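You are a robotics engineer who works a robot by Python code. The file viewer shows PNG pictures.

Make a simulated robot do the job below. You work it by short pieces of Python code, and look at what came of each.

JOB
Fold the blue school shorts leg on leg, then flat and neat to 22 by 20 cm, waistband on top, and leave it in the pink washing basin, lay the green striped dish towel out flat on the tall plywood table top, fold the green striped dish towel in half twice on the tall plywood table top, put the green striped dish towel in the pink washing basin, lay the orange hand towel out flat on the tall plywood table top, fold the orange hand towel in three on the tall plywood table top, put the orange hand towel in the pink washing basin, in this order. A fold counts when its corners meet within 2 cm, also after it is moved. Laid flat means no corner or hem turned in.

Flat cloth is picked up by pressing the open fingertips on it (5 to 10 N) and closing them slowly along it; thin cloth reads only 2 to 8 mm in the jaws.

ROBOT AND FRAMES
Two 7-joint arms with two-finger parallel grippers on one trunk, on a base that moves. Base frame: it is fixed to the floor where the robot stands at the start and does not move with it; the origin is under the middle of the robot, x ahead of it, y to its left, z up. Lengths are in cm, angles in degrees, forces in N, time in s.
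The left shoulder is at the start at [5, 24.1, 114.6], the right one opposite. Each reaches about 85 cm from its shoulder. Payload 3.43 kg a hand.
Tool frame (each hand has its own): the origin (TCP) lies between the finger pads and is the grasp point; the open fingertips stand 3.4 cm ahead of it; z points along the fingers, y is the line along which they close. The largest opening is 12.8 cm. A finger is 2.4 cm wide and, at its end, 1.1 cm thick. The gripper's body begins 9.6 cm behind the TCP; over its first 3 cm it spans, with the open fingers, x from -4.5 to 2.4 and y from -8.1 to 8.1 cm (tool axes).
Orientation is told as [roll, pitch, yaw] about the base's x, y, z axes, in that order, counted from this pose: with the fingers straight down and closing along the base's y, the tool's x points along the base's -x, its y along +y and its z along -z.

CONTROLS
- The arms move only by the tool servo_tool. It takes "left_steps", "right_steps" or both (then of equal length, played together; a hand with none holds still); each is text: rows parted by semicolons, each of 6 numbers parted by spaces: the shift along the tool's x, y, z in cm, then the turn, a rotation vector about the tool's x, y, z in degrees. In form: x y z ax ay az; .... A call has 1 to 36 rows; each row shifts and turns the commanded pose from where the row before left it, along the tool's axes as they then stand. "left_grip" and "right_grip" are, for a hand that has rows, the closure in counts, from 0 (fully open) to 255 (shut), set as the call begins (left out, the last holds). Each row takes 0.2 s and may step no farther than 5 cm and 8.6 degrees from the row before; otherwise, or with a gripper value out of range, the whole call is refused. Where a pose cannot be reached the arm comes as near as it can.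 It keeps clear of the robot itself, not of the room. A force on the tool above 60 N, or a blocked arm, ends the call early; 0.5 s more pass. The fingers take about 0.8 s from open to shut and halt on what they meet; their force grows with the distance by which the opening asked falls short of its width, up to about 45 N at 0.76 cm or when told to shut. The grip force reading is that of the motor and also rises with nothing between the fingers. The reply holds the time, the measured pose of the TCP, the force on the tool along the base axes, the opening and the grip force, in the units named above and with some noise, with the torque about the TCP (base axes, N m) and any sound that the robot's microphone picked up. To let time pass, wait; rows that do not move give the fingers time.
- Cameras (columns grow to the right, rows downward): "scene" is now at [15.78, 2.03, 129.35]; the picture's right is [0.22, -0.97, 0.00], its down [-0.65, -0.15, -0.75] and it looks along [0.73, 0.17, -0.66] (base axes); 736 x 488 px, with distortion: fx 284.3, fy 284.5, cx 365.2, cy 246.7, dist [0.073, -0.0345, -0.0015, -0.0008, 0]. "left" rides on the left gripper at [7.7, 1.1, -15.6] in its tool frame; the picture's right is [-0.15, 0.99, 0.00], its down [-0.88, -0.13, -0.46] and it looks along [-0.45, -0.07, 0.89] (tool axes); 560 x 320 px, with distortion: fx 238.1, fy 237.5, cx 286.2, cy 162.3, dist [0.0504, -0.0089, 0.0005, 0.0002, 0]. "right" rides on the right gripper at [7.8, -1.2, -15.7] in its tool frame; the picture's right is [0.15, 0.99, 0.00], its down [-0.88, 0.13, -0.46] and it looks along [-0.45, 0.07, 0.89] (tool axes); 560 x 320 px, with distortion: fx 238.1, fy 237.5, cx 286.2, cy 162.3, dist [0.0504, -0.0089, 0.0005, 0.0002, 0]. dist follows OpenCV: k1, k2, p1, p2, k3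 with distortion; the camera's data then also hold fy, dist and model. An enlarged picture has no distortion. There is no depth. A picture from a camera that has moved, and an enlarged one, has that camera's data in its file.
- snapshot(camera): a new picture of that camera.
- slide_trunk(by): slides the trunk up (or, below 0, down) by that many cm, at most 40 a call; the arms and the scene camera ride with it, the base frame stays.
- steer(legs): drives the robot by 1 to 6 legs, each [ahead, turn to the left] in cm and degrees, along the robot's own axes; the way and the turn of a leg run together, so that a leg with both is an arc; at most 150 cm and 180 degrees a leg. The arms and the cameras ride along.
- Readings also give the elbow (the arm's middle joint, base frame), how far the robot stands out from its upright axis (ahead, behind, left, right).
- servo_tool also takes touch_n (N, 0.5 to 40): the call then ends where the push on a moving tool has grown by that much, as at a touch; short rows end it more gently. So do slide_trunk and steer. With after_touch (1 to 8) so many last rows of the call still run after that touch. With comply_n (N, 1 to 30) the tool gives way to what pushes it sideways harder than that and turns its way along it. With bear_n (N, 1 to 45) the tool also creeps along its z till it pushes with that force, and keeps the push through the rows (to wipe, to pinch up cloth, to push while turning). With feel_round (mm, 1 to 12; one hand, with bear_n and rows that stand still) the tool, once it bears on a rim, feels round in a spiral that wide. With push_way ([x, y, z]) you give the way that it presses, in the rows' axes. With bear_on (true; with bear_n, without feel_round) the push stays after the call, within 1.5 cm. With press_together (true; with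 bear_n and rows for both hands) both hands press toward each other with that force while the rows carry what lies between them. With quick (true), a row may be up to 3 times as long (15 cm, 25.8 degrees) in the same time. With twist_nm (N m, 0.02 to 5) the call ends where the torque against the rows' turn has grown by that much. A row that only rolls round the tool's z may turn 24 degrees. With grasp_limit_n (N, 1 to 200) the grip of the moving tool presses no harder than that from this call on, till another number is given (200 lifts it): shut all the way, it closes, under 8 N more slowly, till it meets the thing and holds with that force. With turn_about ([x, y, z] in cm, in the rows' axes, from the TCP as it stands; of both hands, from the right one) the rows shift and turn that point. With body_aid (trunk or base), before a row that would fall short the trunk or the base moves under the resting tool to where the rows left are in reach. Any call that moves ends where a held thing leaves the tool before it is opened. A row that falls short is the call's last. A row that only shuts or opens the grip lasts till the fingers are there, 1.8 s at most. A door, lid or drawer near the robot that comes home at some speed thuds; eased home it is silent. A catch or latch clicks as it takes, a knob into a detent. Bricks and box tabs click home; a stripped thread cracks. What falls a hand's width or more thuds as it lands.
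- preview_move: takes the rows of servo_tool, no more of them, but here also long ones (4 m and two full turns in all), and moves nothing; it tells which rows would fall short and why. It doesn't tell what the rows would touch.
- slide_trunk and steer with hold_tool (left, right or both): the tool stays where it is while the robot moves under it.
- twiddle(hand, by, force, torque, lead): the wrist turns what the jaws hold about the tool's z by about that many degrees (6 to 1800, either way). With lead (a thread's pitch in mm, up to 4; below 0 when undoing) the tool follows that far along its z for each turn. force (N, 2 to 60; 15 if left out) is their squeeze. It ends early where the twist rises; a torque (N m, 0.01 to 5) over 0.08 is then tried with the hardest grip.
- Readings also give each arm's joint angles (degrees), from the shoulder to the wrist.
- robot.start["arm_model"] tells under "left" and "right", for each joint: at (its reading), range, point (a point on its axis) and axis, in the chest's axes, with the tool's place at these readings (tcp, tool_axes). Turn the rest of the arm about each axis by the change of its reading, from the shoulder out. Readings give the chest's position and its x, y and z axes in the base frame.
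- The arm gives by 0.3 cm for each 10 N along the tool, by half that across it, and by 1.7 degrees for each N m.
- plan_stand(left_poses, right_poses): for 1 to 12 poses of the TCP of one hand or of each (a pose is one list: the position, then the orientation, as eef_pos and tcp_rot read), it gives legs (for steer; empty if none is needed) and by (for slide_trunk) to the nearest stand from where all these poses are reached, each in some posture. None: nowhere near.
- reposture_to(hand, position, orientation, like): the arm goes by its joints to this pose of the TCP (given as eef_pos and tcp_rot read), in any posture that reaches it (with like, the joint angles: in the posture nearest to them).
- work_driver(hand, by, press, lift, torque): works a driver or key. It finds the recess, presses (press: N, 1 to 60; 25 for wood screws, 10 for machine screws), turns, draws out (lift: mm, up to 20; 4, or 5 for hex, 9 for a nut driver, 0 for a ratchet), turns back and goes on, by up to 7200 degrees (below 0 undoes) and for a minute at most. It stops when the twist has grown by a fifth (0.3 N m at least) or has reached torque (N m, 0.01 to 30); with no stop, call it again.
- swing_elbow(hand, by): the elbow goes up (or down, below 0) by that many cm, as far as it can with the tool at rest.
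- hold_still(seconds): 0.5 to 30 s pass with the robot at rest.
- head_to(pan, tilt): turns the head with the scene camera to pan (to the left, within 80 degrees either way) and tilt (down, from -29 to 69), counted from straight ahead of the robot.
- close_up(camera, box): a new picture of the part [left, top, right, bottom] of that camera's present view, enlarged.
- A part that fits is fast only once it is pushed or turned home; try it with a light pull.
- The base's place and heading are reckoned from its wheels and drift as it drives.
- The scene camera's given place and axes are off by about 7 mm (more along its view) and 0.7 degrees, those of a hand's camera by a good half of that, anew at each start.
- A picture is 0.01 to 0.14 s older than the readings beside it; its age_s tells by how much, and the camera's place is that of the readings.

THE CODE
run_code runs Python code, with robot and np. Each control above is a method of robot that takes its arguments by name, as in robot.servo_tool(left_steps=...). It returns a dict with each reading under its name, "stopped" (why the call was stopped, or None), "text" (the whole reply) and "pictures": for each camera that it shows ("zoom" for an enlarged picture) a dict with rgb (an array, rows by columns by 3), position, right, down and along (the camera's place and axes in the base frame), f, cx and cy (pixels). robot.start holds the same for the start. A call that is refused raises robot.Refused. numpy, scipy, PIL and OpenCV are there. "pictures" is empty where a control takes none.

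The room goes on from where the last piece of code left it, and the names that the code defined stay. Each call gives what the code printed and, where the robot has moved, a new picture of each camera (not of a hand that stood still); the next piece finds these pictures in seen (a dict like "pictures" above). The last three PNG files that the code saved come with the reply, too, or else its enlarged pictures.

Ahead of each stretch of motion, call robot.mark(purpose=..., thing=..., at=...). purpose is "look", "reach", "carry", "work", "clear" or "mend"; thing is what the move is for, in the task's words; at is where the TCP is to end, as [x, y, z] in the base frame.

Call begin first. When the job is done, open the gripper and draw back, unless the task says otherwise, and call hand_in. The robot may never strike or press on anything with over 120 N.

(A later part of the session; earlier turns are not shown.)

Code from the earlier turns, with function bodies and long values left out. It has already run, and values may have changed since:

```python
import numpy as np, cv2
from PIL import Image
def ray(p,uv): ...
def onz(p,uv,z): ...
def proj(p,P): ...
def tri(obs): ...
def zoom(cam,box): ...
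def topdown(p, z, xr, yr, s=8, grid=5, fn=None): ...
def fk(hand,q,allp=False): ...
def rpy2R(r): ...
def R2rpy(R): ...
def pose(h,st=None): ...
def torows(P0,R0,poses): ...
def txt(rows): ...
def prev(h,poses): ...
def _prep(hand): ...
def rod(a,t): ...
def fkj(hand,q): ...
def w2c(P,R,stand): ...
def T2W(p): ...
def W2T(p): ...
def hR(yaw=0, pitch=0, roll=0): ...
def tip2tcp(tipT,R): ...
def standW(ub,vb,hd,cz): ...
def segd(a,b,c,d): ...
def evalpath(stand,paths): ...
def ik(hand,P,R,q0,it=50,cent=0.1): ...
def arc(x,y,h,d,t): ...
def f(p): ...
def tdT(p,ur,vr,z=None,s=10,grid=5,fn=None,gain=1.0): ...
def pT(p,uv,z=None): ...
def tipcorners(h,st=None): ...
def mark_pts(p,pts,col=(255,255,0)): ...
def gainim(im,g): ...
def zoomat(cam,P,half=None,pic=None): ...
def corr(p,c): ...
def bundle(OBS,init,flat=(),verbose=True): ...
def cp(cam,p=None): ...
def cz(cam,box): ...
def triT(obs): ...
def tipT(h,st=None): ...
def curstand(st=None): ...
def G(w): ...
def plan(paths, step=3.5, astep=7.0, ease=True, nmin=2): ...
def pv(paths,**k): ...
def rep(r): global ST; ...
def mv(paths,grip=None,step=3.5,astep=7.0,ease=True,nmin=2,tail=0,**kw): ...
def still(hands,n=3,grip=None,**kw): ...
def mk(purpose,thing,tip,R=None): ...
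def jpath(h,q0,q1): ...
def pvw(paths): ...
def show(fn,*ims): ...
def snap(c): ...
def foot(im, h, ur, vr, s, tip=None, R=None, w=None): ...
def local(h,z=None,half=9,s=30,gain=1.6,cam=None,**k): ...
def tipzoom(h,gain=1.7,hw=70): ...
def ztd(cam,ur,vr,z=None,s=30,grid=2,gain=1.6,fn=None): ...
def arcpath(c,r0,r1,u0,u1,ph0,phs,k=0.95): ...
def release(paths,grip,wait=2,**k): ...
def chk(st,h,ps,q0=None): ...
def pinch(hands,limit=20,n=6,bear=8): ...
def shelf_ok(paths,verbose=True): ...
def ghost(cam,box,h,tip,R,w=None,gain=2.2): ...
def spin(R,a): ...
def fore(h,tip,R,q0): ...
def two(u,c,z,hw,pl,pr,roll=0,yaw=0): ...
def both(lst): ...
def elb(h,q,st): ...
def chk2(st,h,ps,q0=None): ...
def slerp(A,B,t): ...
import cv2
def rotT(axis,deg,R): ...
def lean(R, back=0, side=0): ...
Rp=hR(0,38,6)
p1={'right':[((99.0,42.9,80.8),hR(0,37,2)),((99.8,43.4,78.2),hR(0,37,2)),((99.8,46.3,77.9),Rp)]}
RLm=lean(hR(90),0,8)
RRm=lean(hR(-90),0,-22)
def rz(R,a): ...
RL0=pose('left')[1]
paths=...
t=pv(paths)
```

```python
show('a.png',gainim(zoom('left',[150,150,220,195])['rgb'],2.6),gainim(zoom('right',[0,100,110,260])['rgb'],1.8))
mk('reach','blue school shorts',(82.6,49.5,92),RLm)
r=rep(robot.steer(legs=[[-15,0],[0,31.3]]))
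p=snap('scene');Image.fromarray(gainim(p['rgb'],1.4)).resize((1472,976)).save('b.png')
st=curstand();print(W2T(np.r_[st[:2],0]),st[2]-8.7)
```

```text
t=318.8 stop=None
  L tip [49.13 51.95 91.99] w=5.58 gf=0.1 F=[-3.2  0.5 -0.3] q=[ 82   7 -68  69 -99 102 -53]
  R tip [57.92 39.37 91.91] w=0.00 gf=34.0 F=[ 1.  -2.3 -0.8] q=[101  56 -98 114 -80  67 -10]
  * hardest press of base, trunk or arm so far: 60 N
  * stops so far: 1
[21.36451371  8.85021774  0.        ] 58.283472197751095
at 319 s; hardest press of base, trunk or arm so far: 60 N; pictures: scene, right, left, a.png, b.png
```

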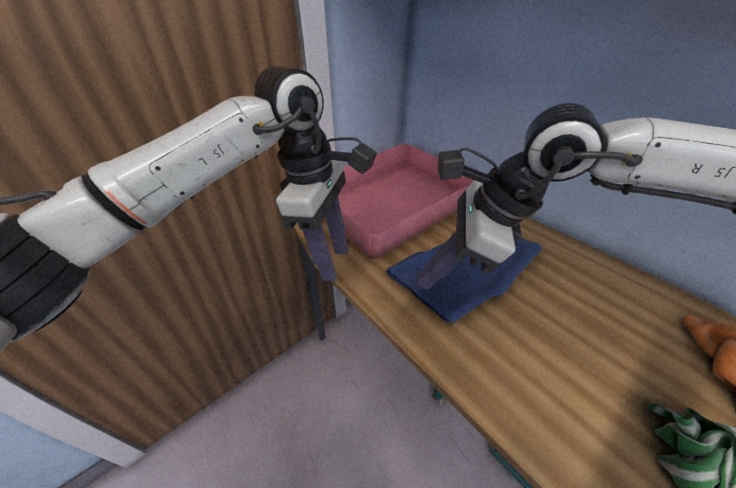

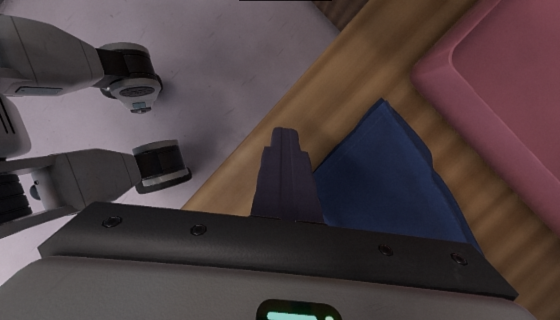

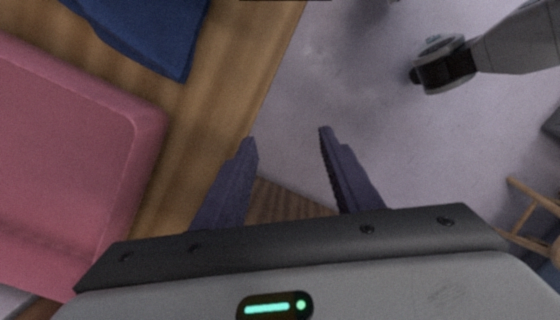

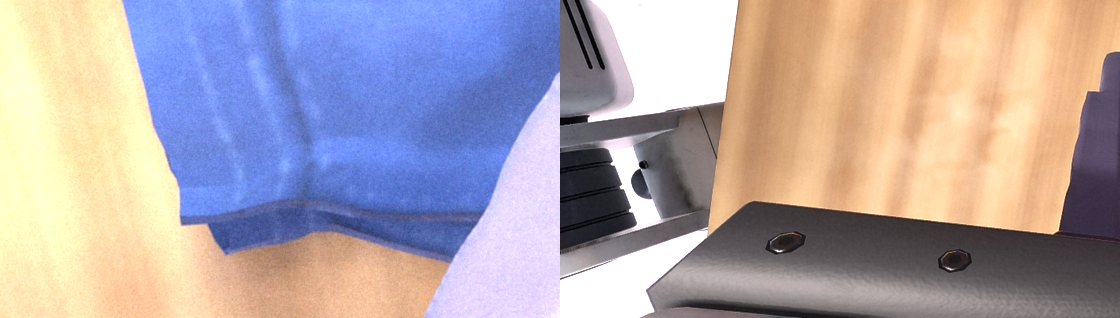

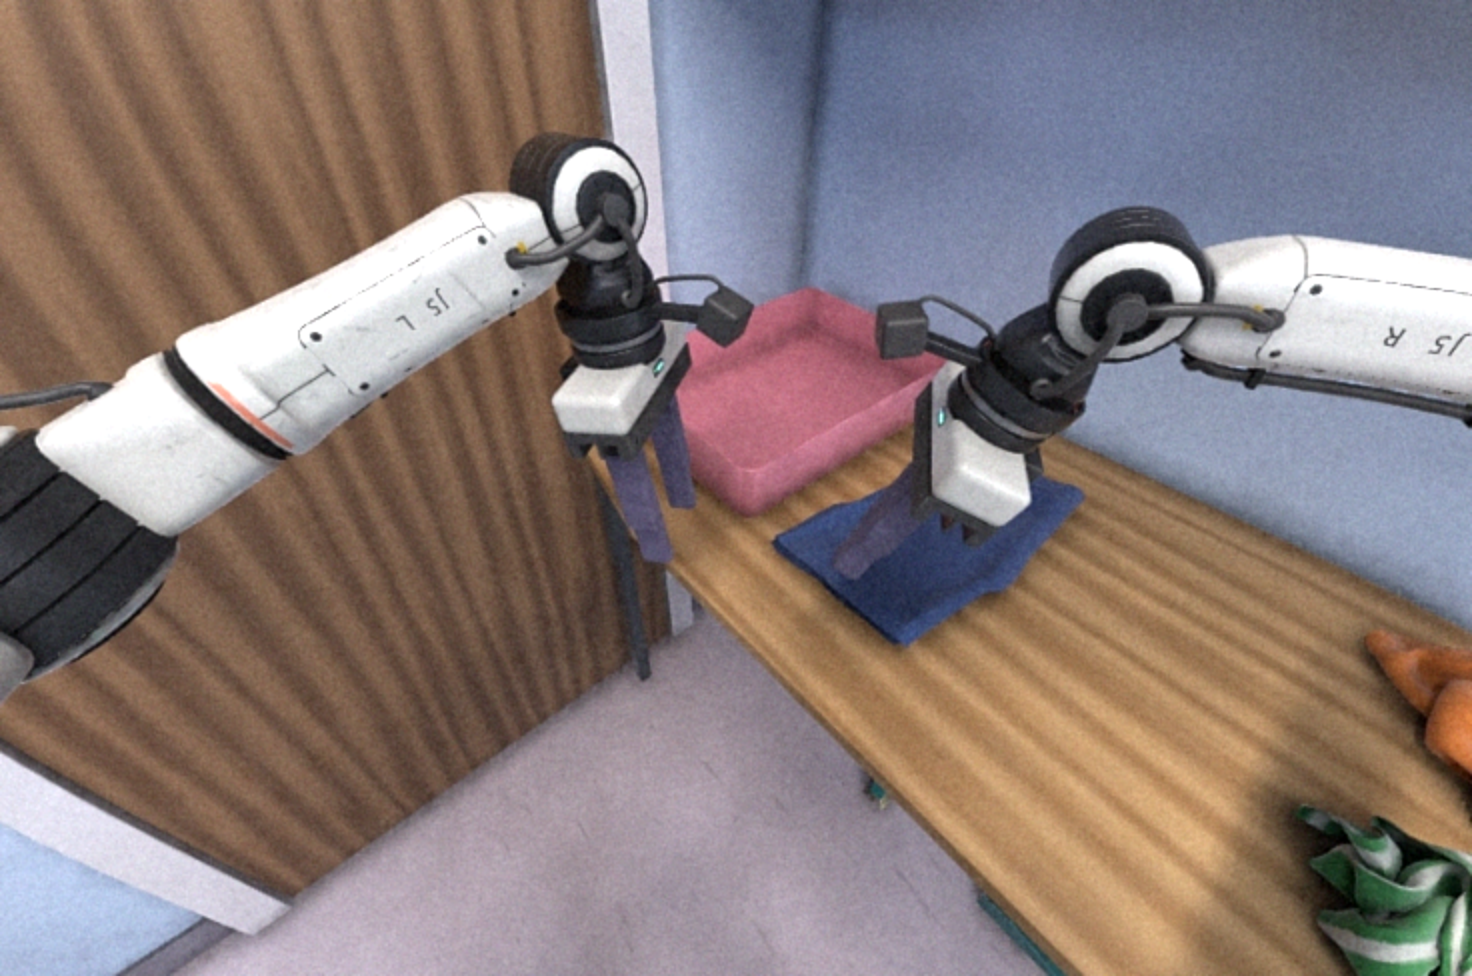

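```python
p=snap('scene')
print(proj(p,[T2W([u,93,z]) for u in (62,55,0) for z in (95,105)]).round(0))
r=rep(robot.steer(legs=[[26,0]]))
p=snap('scene');im=gainim(p['rgb'],1.4).copy()
for c in proj(p,[T2W([u,93,z]) for u in (62,55,45,35) for z in (95,105)]): cv2.circle(im,(int(c[0]),int(c[1])),3,(255,0,0),-1)
Image.fromarray(im).resize((1472,976)).save('b.png')
r=rep(robot.steer(legs=[[0,-35]]))
st=curstand();print(W2T(np.r_[st[:2],0]),st[2]-8.7)
```

```text
[[284. 149.]
 [276. 109.]
 [260. 156.]
 [249. 115.]
 [-45. 251.]
 [-79. 205.]]
t=325.0 stop=stopped in leg 1: the robot was blocked (the scanner: something stands in the base's way); the commanded pose is now the measured one
  L tip [61.35 71.77 91.98] w=5.58 gf=0.0 F=[-1.2 -0.5  0.1] q=[ 82   7 -68  69 -99 102 -53]
  R tip [70.13 59.17 91.91] w=0.00 gf=33.9 F=[ 2.2 -2.3 -1.1] q=[101  56 -98 114 -80  67 -10]
  * hardest press of base, trunk or arm so far: 60 N
  * stops so far: 2
  * stopped in leg 1: the robot was blocked (the scanner: something stands in the base's way); the commanded pose is now the measured one
t=327.4 stop=None
  L tip [81.11 47.86 91.98] w=5.58 gf=0.1 F=[-0.4  0.6  0.1] q=[ 82   7 -68  69 -99 102 -53]
  R tip [81.01 32.45 91.9 ] w=0.00 gf=33.7 F=[-1.3 -2.6 -1.5] q=[101  56 -98 114 -80  67 -10]
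  * hardest press of base, trunk or arm so far: 60 N
  * stops so far: 2
[33.54504304 28.6860138   0.        ] 22.97318643451002
at 327 s; hardest press of base, trunk or arm so far: 60 N; pictures: scene, right, left, b.png
```

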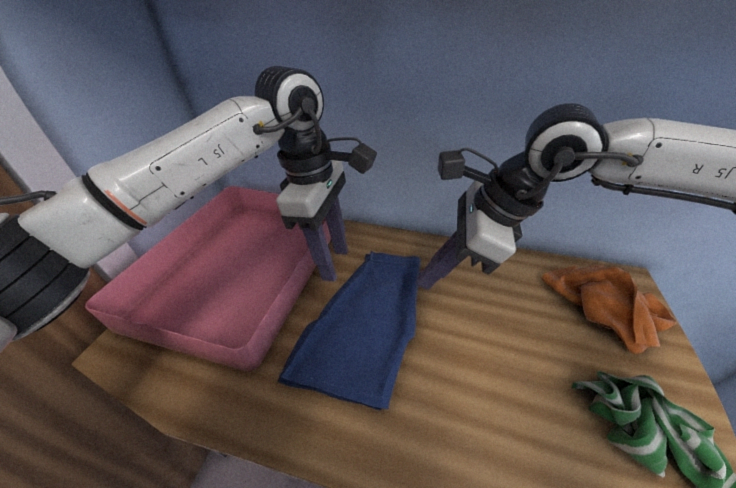

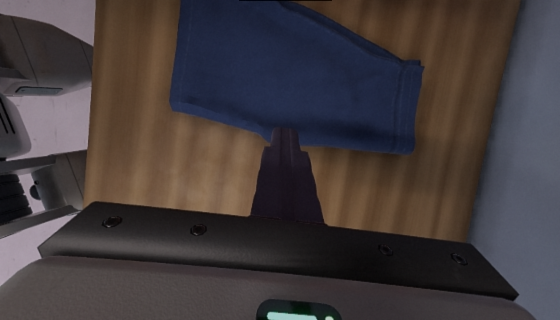

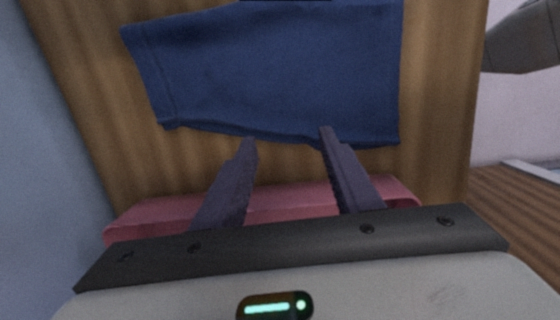

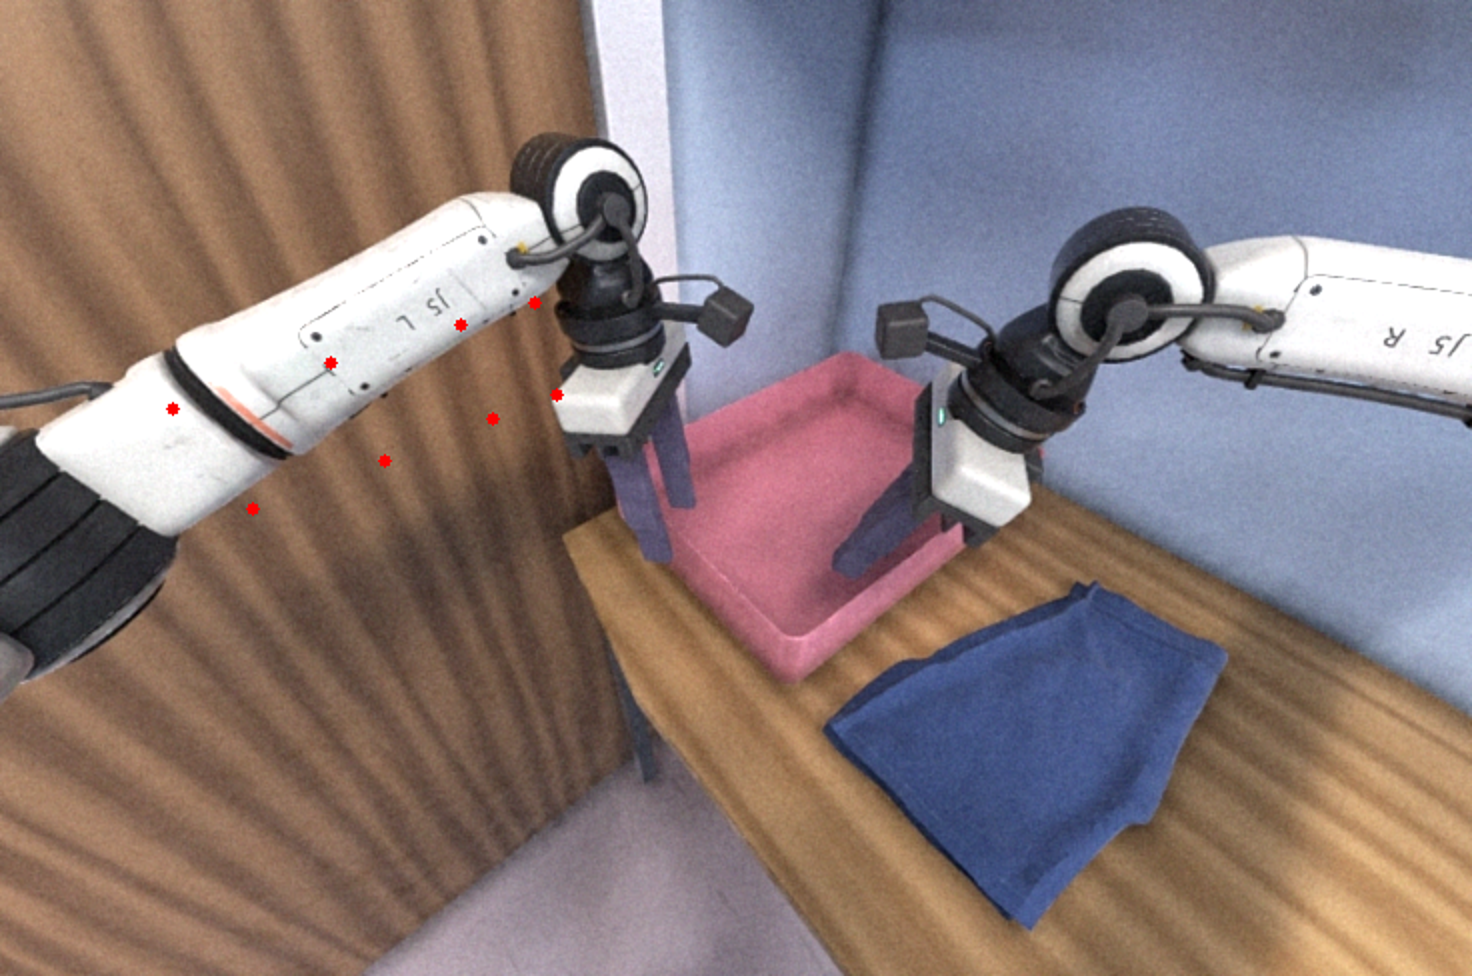

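```python
show('a.png',ztd('scene',(58,106),(26,62),s=18,grid=2,gain=1.8,z=77),ztd('right',(58,106),(26,62),s=18,grid=2,gain=2.2,z=77))
show('b.png',ztd('scene',(58,114),(52,98),s=16,grid=2,gain=1.5,z=83.7),ztd('scene',(58,114),(52,98),s=16,grid=2,gain=1.5,z=76.2))
p=snap('scene');print(proj(p,[T2W([u,93,z]) for u in (62,55) for z in (95,105)]).round(0))
```

```text
[[  2. 285.]
 [-52. 233.]
 [-45. 322.]
 [-84. 270.]]
at 327 s; hardest press of base, trunk or arm so far: 60 N; pictures: a.png, b.png
```

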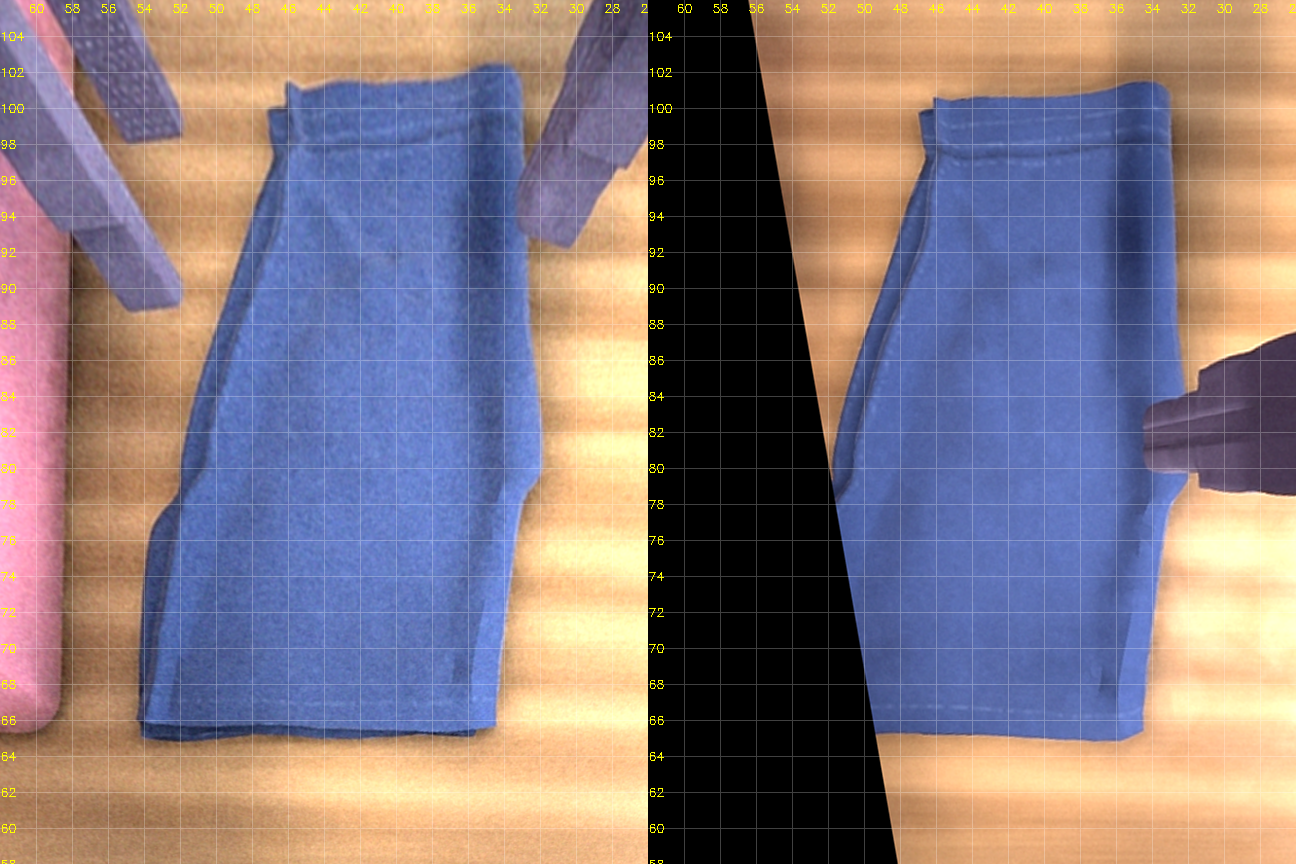

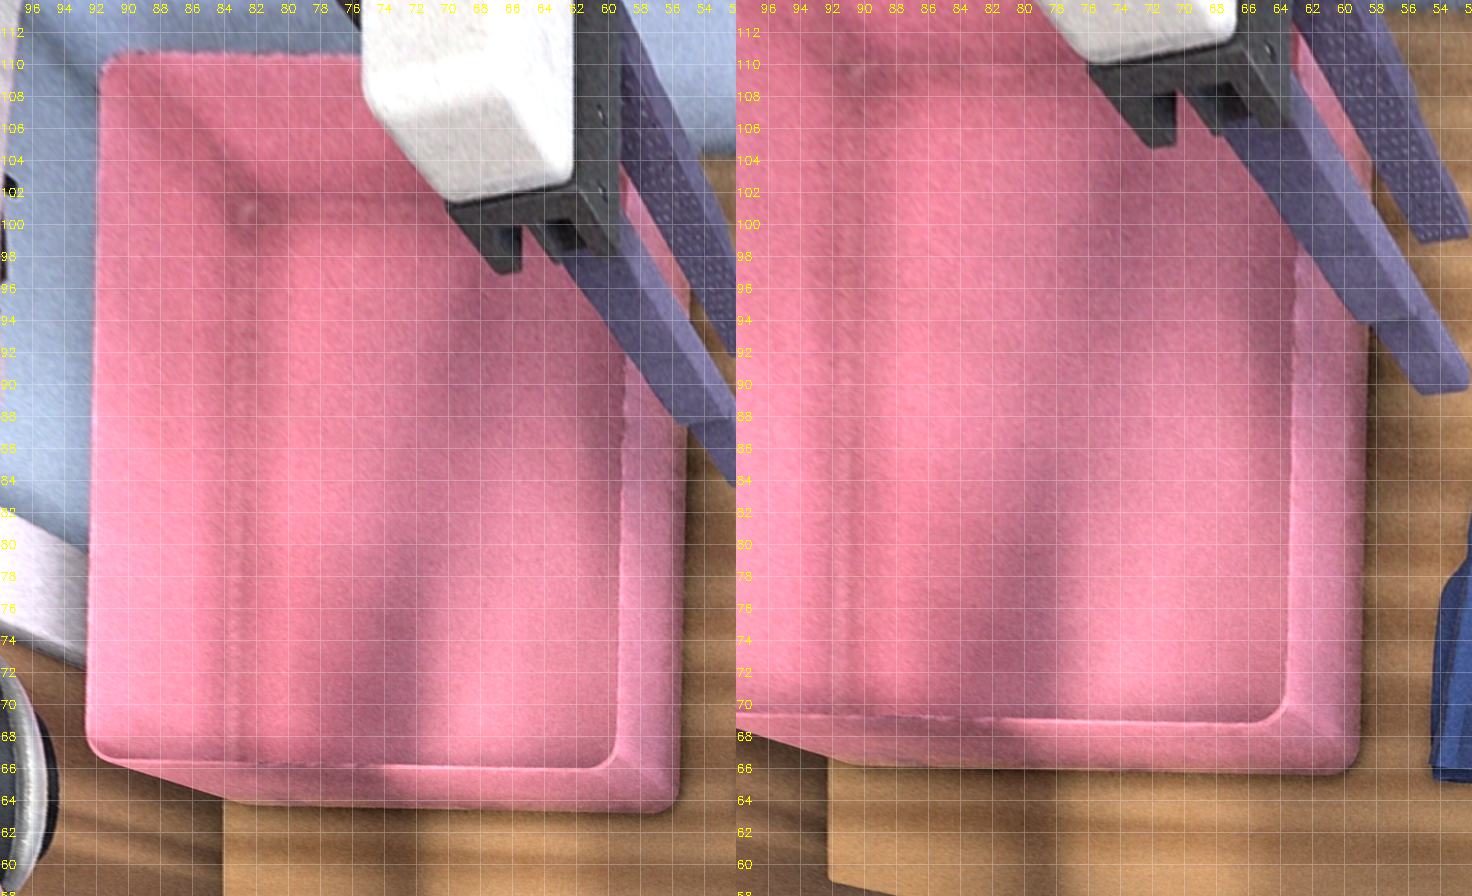

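```python
RLm=lean(hR(90),0,6);RRm=lean(hR(-90),0,-20)
paths={'left':[((82.6,48.2,83),RLm),((82.8,48.3,78.6),RLm)],'right':[((82.7,34.6,83),RRm),((83.0,35.0,78.9),RRm)]}
t=pv(paths);print(t)
if 'short' not in t:
    mk('reach','blue school shorts',(82.8,48.3,76.8),RLm)
    mv(paths,grip={'left':5.6,'right':5.6},step=3)
    show('a.png',local('left',half=8,s=32,z=77),local('right',half=8,s=32,z=77,gain=2.2))
    p=snap('scene');Image.fromarray(gainim(p['rgb'],1.4)).resize((1472,976)).save('b.png')
```

```text
5 rows: every row is in reach
t=329.0 stop=None
  L tip [82.76 48.33 78.59] w=5.58 gf=0.1 F=[-0.7 -0.2  0.2] q=[  72    4  -76   60 -106   89  -60]
  R tip [83.   34.97 78.9 ] w=5.58 gf=0.1 F=[-0.2 -2.7 -1. ] q=[  88   47 -105  104  -92   54  -10]
  * left joints allow a turn about the tool's z of: [110.0, -240.0]
  * right joints allow a turn about the tool's z of: [180.0, -160.0]
  * hardest press of base, trunk or arm so far: 60 N
  * stops so far: 2
at 329 s; hardest press of base, trunk or arm so far: 60 N; pictures: scene, right, left, a.png, b.png
```

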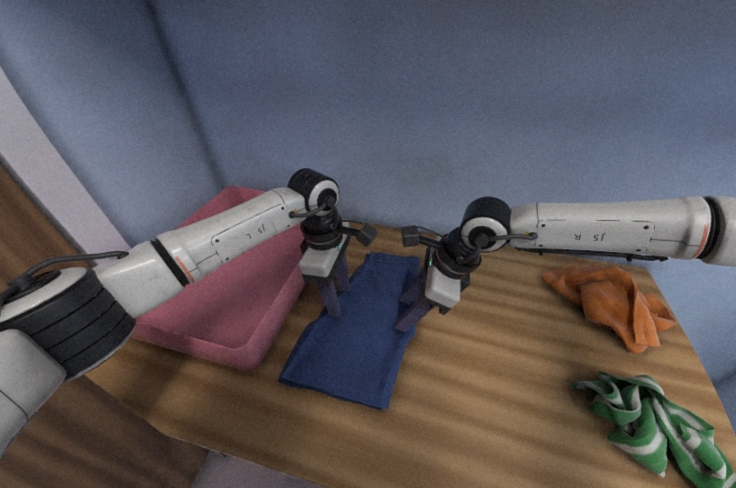

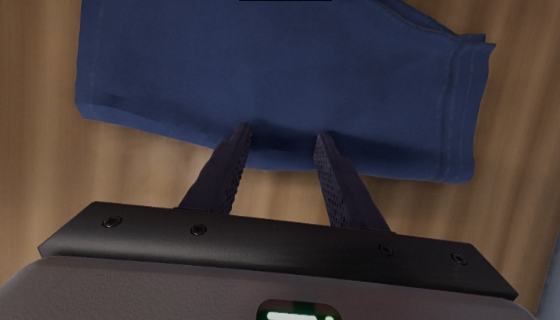

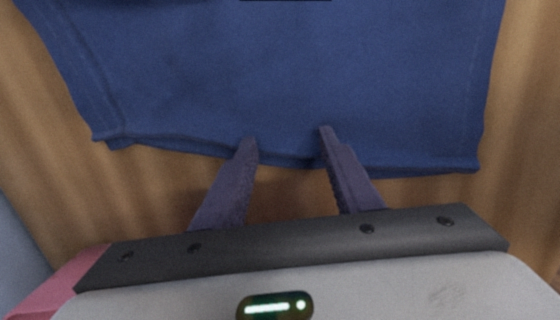

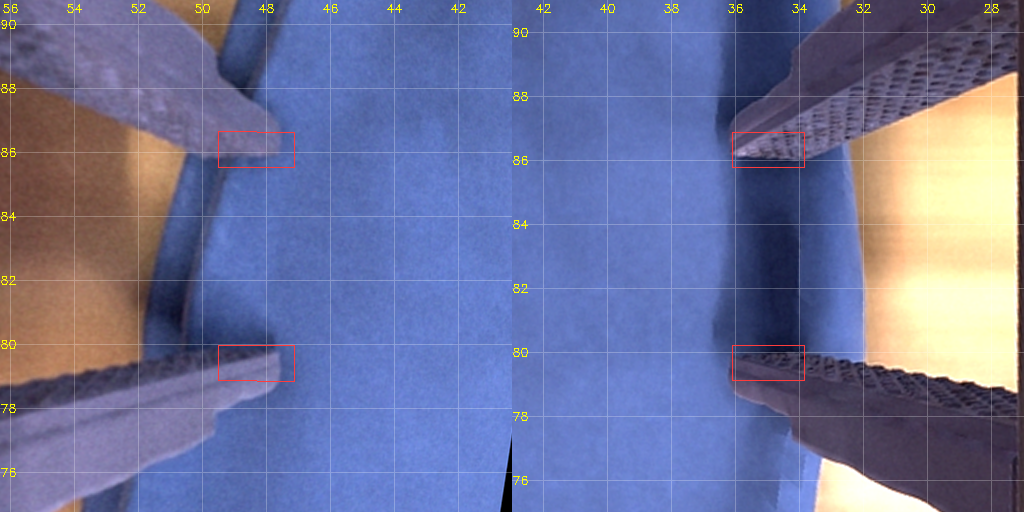

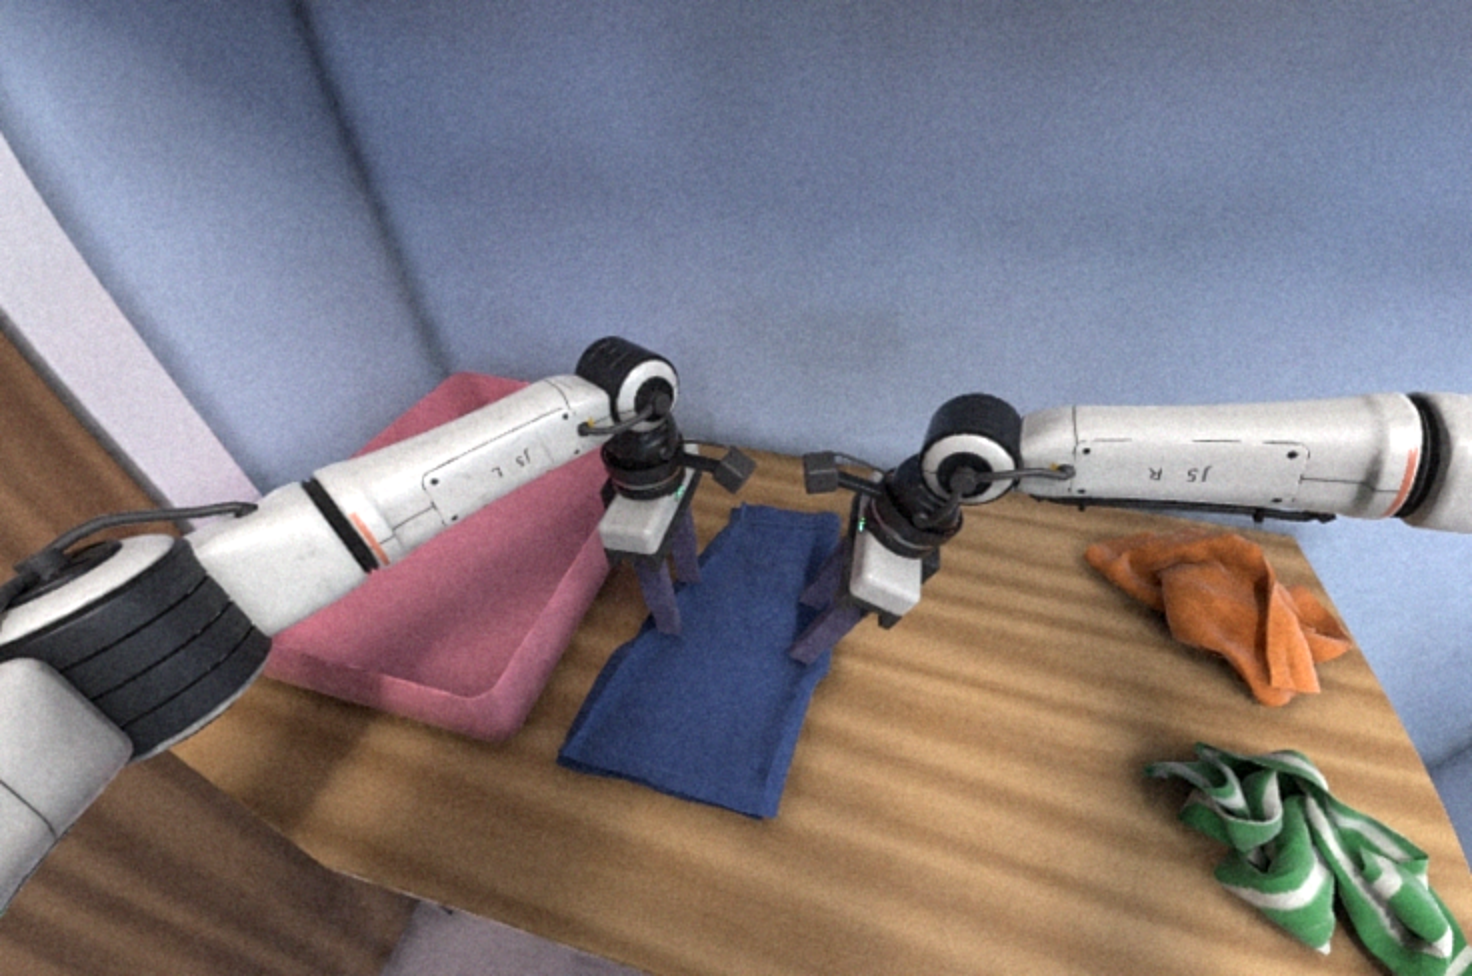

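```python
mv({'left':[((82.8,47.7,76.4),RLm)],'right':[((83.0,35.0,76.7),RRm)]},step=1.0,ease=False,touch_n=6)
pinch(['left','right'],limit=30,bear=9)
show('a.png',tipzoom('left',2.0),tipzoom('right',2.4))
show('b.png',gainim(zoom('scene',[270,235,450,415])['rgb'],2.4))
```

```text
t=330.2 stop=None
  L tip [82.85 47.71 76.61] w=5.58 gf=0.3 F=[0.1 1.6 2. ] q=[  71    3  -77   59 -107   86  -60]
  R tip [82.97 35.11 76.88] w=5.58 gf=0.0 F=[-1.  -3.8  2.4] q=[  85   46 -106  102  -94   52  -10]
  * left joints allow a turn about the tool's z of: [110.0, -240.0]
  * right joints allow a turn about the tool's z of: [180.0, -160.0]
  * hardest press of base, trunk or arm so far: 60 N
  * stops so far: 2
t=331.2 stop=None
  L tip [82.85 47.66 76.53] w=5.58 gf=0.7 F=[0.1 2.9 8.1] q=[  71    3  -77   58 -107   86  -60]
  R tip [82.99 35.15 76.81] w=5.58 gf=0.0 F=[-1.3 -5.4  7.9] q=[  85   46 -106  102  -94   52  -10]
  * left joints allow a turn about the tool's z of: [110.0, -240.0]
  * right joints allow a turn about the tool's z of: [180.0, -160.0]
  * hardest press of base, trunk or arm so far: 60 N
  * stops so far: 2
t=336.1 stop=None
  L tip [82.86 47.51 76.53] w=1.80 gf=4.7 F=[-0.1  1.3  9.1] q=[  71    3  -77   58 -107   86  -60]
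  R tip [83.01 35.34 76.82] w=1.32 gf=6.4 F=[-0.6 -1.8  9.4] q=[  85   46 -106  102  -95   52  -10]
  * left joints allow a turn about the tool's z of: [110.0, -240.0]
  * right joints allow a turn about the tool's z of: [180.0, -160.0]
  * hardest press of base, trunk or arm so far: 60 N
  * stops so far: 2
t=337.5 stop=None
  L tip [82.97 47.52 76.56] w=0.65 gf=37.3 F=[1.3 0.9 8.9] q=[  71    3  -77   58 -107   86  -60]
  R tip [83.15 35.36 76.84] w=0.82 gf=29.0 F=[ 2.1 -2.2  8.2] q=[  84   46 -106  102  -95   51  -10]
  * left joints allow a turn about the tool's z of: [110.0, -240.0]
  * right joints allow a turn about the tool's z of: [180.0, -160.0]
  * hardest press of base, trunk or arm so far: 60 N
  * stops so far: 2
at 337 s; hardest press of base, trunk or arm so far: 60 N; pictures: scene, right, left, a.png, b.png
```

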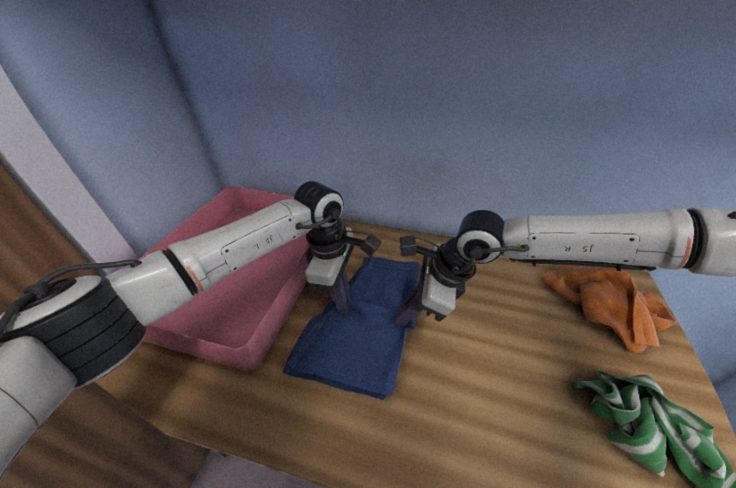

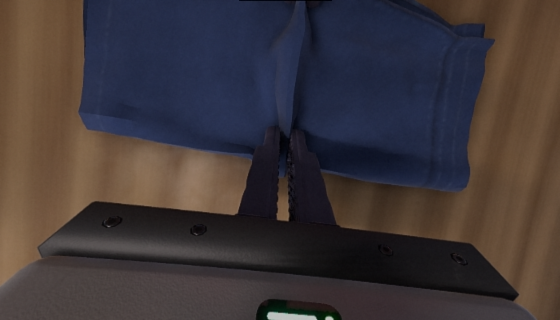

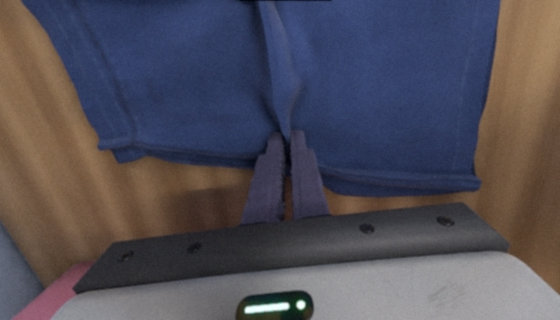

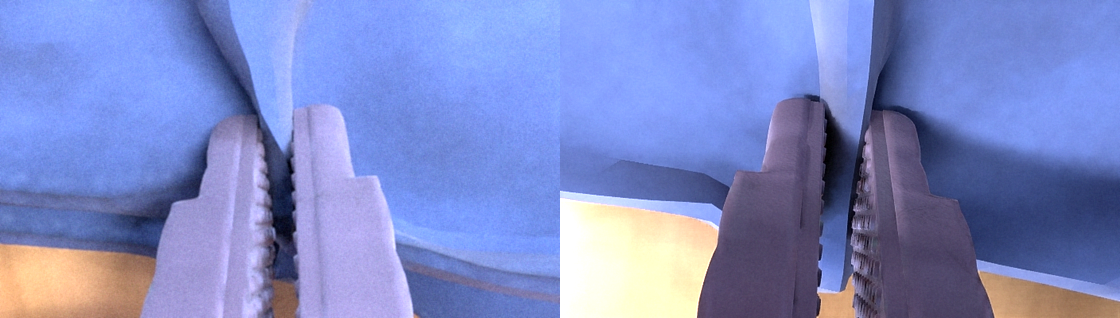

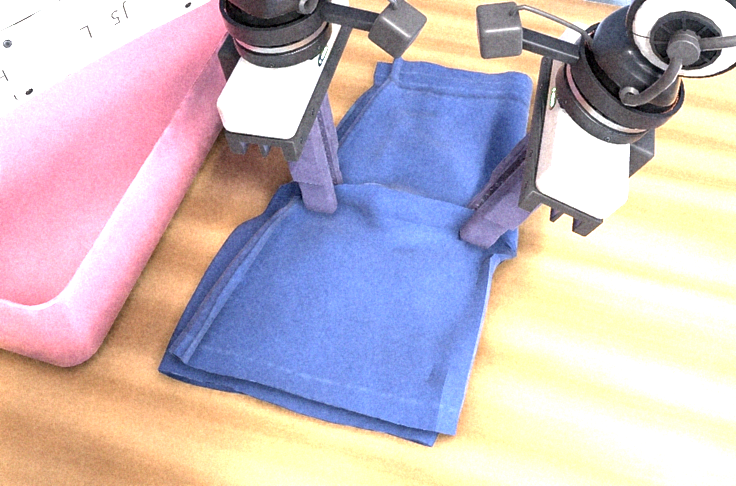

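```python
show('a.png',ztd('scene',(60,104),(26,60),s=20,grid=2,gain=1.9,z=77),ztd('left',(60,104),(26,60),s=20,grid=2,gain=1.9,z=77))
show('b.png',gainim(zoom('scene',[305,290,355,335])['rgb'],2.6),gainim(zoom('scene',[385,295,435,340])['rgb'],2.6))
```

```text
at 337 s; hardest press of base, trunk or arm so far: 60 N; pictures: a.png, b.png
```

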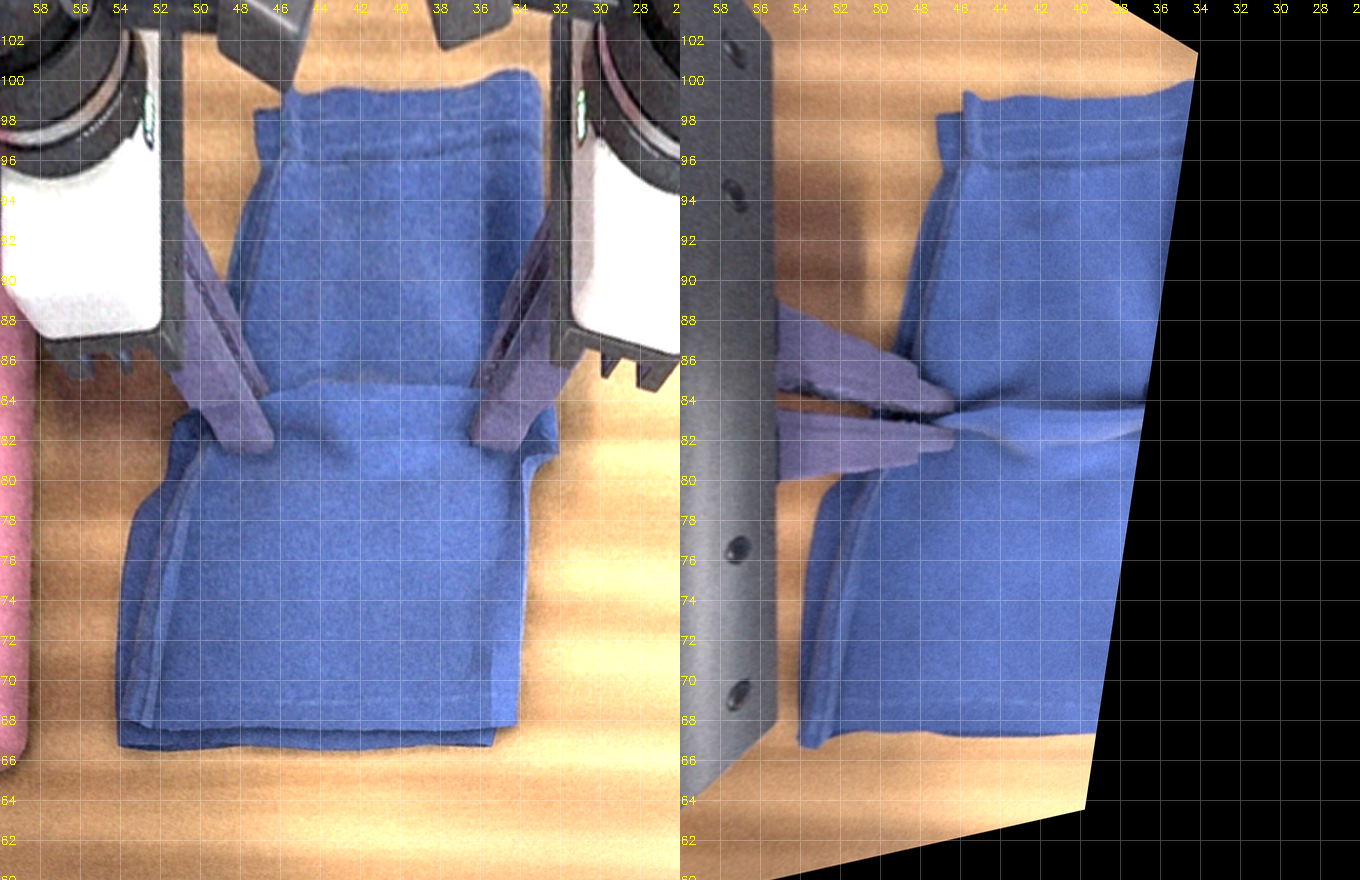

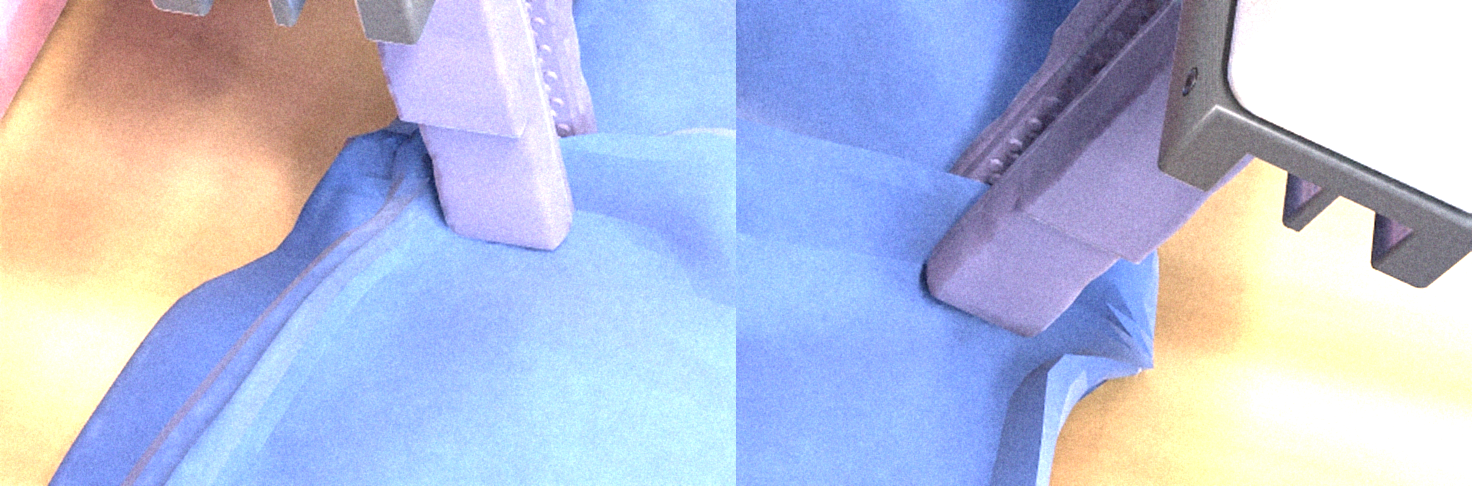

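```python
paths={'left':[((82.95,47.7,80),RLm),((82.9,47.8,87),lean(RLm,5))],'right':[((83.1,35.3,80.3),RRm),((83.05,35.2,87.3),lean(RRm,5))]}
t=pv(paths);print(t,shelf_ok(paths))
if 'short' not in t:
    mk('work','blue school shorts',(82.9,47.8,87),RLm)
    mv(paths,step=2.0)
    show('b.png',gainim(zoom('scene',[270,215,450,395])['rgb'],2.4))
```

```text
highest point under the shelf: 122.7
4 rows: every row is in reach True
t=339.5 stop=None
  L tip [82.79 47.82 86.43] w=0.62 gf=26.1 F=[-1.3  0.5 -2.7] q=[  78    8  -74   71 -104   92  -53]
  R tip [82.97 35.11 86.76] w=0.80 gf=27.4 F=[ 0.4 -2.5  0. ] q=[  96   49 -102  111  -91   62   -5]
  * left joints allow a turn about the tool's z of: [120.0, -240.0]
  * right joints allow a turn about the tool's z of: [170.0, -160.0]
  * hardest press of base, trunk or arm so far: 60 N
  * stops so far: 2
at 340 s; hardest press of base, trunk or arm so far: 60 N; pictures: scene, right, left, b.png
```

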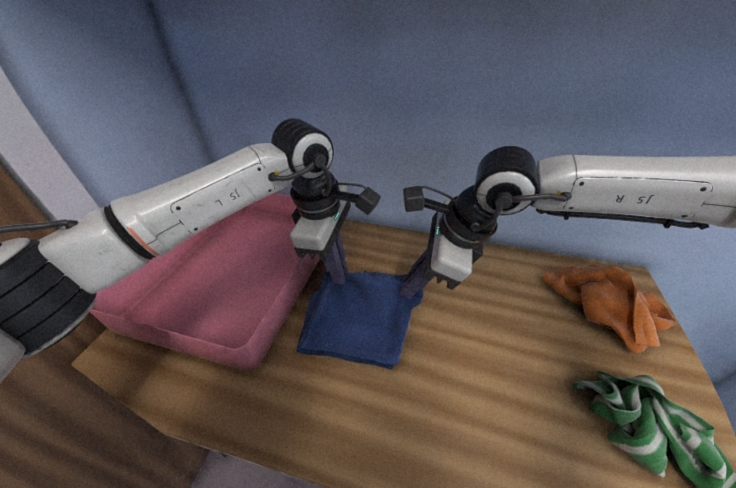

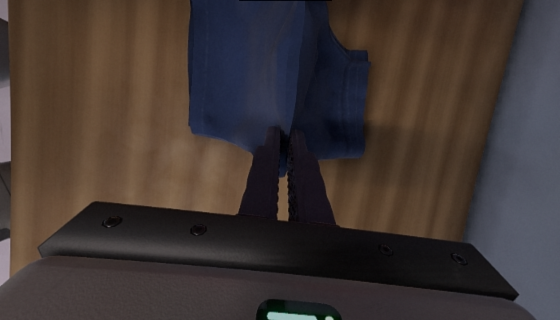

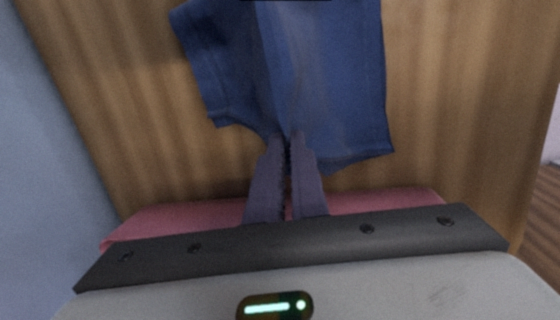

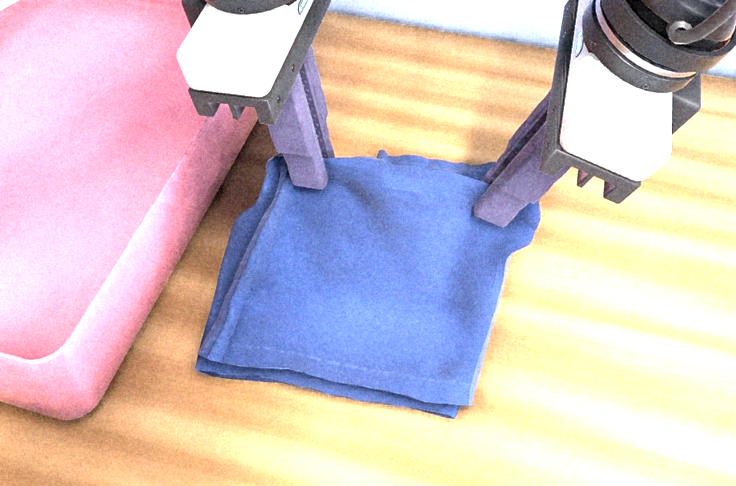

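```python
paths={'left':[((82.8,47.8,95),lean(RLm,14)),((82.8,49.8,102.6),lean(RLm,28))],'right':[((82.95,35.2,95.3),lean(RRm,14)),((82.95,37.2,102.9),lean(RRm,28))]}
t=pv(paths);print(t,shelf_ok(paths))
if 'short' not in t:
    mk('carry','blue school shorts',(82.8,49.8,102.6),lean(RLm,28))
    mv(paths,step=2.4)
    show('b.png',gainim(zoom('scene',[230,150,450,370])['rgb'],2.4))
```

```text
highest point under the shelf: 131.3
6 rows: every row is in reach True
t=341.9 stop=None
  L tip [ 82.8   49.73 102.51] w=0.62 gf=26.0 F=[-1.8  1.  -0.4] q=[  86   21  -64   98 -108   92  -43]
  R tip [ 82.88  37.29 102.8 ] w=0.70 gf=33.8 F=[ 1.7 -3.4 -0.8] q=[ 115   44  -95  124 -100   76   10]
  * left joints allow a turn about the tool's z of: [130.0, -220.0]
  * right joints allow a turn about the tool's z of: [160.0, -180.0]
  * hardest press of base, trunk or arm so far: 60 N
  * stops so far: 2
at 343 s; hardest press of base, trunk or arm so far: 60 N; pictures: scene, right, left, b.png
```

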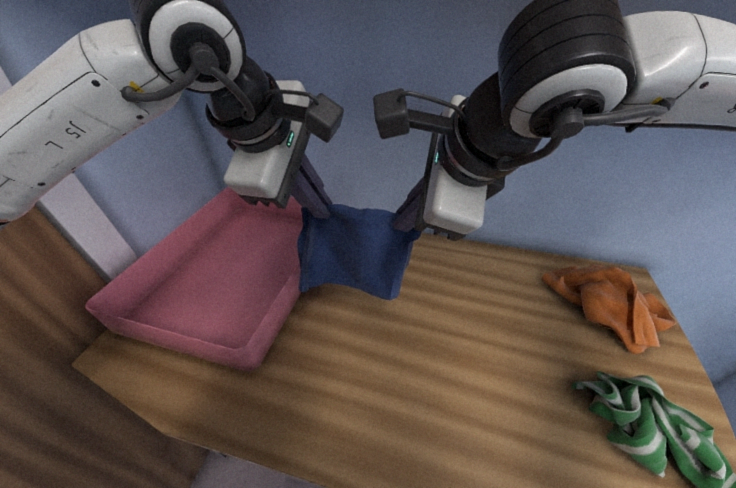

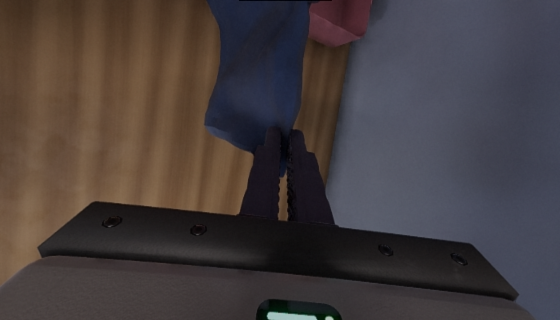

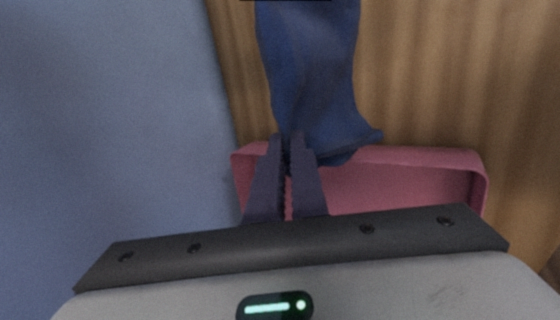

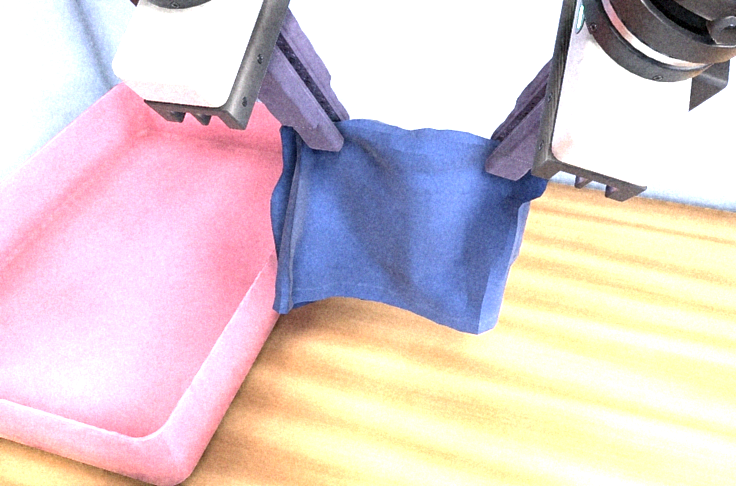

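```python
zs=cz('scene',[285,190,430,310]);zl=cz('left',[240,60,400,175]);zr=cz('right',[190,40,330,180])
show('a.png',gainim(zs['rgb'],2.8));show('b.png',gainim(zl['rgb'],2.4),gainim(zr['rgb'],2.8))
ps,pl,pr_=snap('scene'),snap('left'),snap('right')
print(triT([(ps,(301,292)),(pl,(382,136))]),triT([(ps,(394,298)),(pr_,(205,124))]))
```

```text
(array([77.35, 53.78, 86.98]), array([0.07, 0.07])) (array([79.62, 37.19, 87.93]), array([0.41, 0.41]))
at 343 s; hardest press of base, trunk or arm so far: 60 N; pictures: a.png, b.png
```

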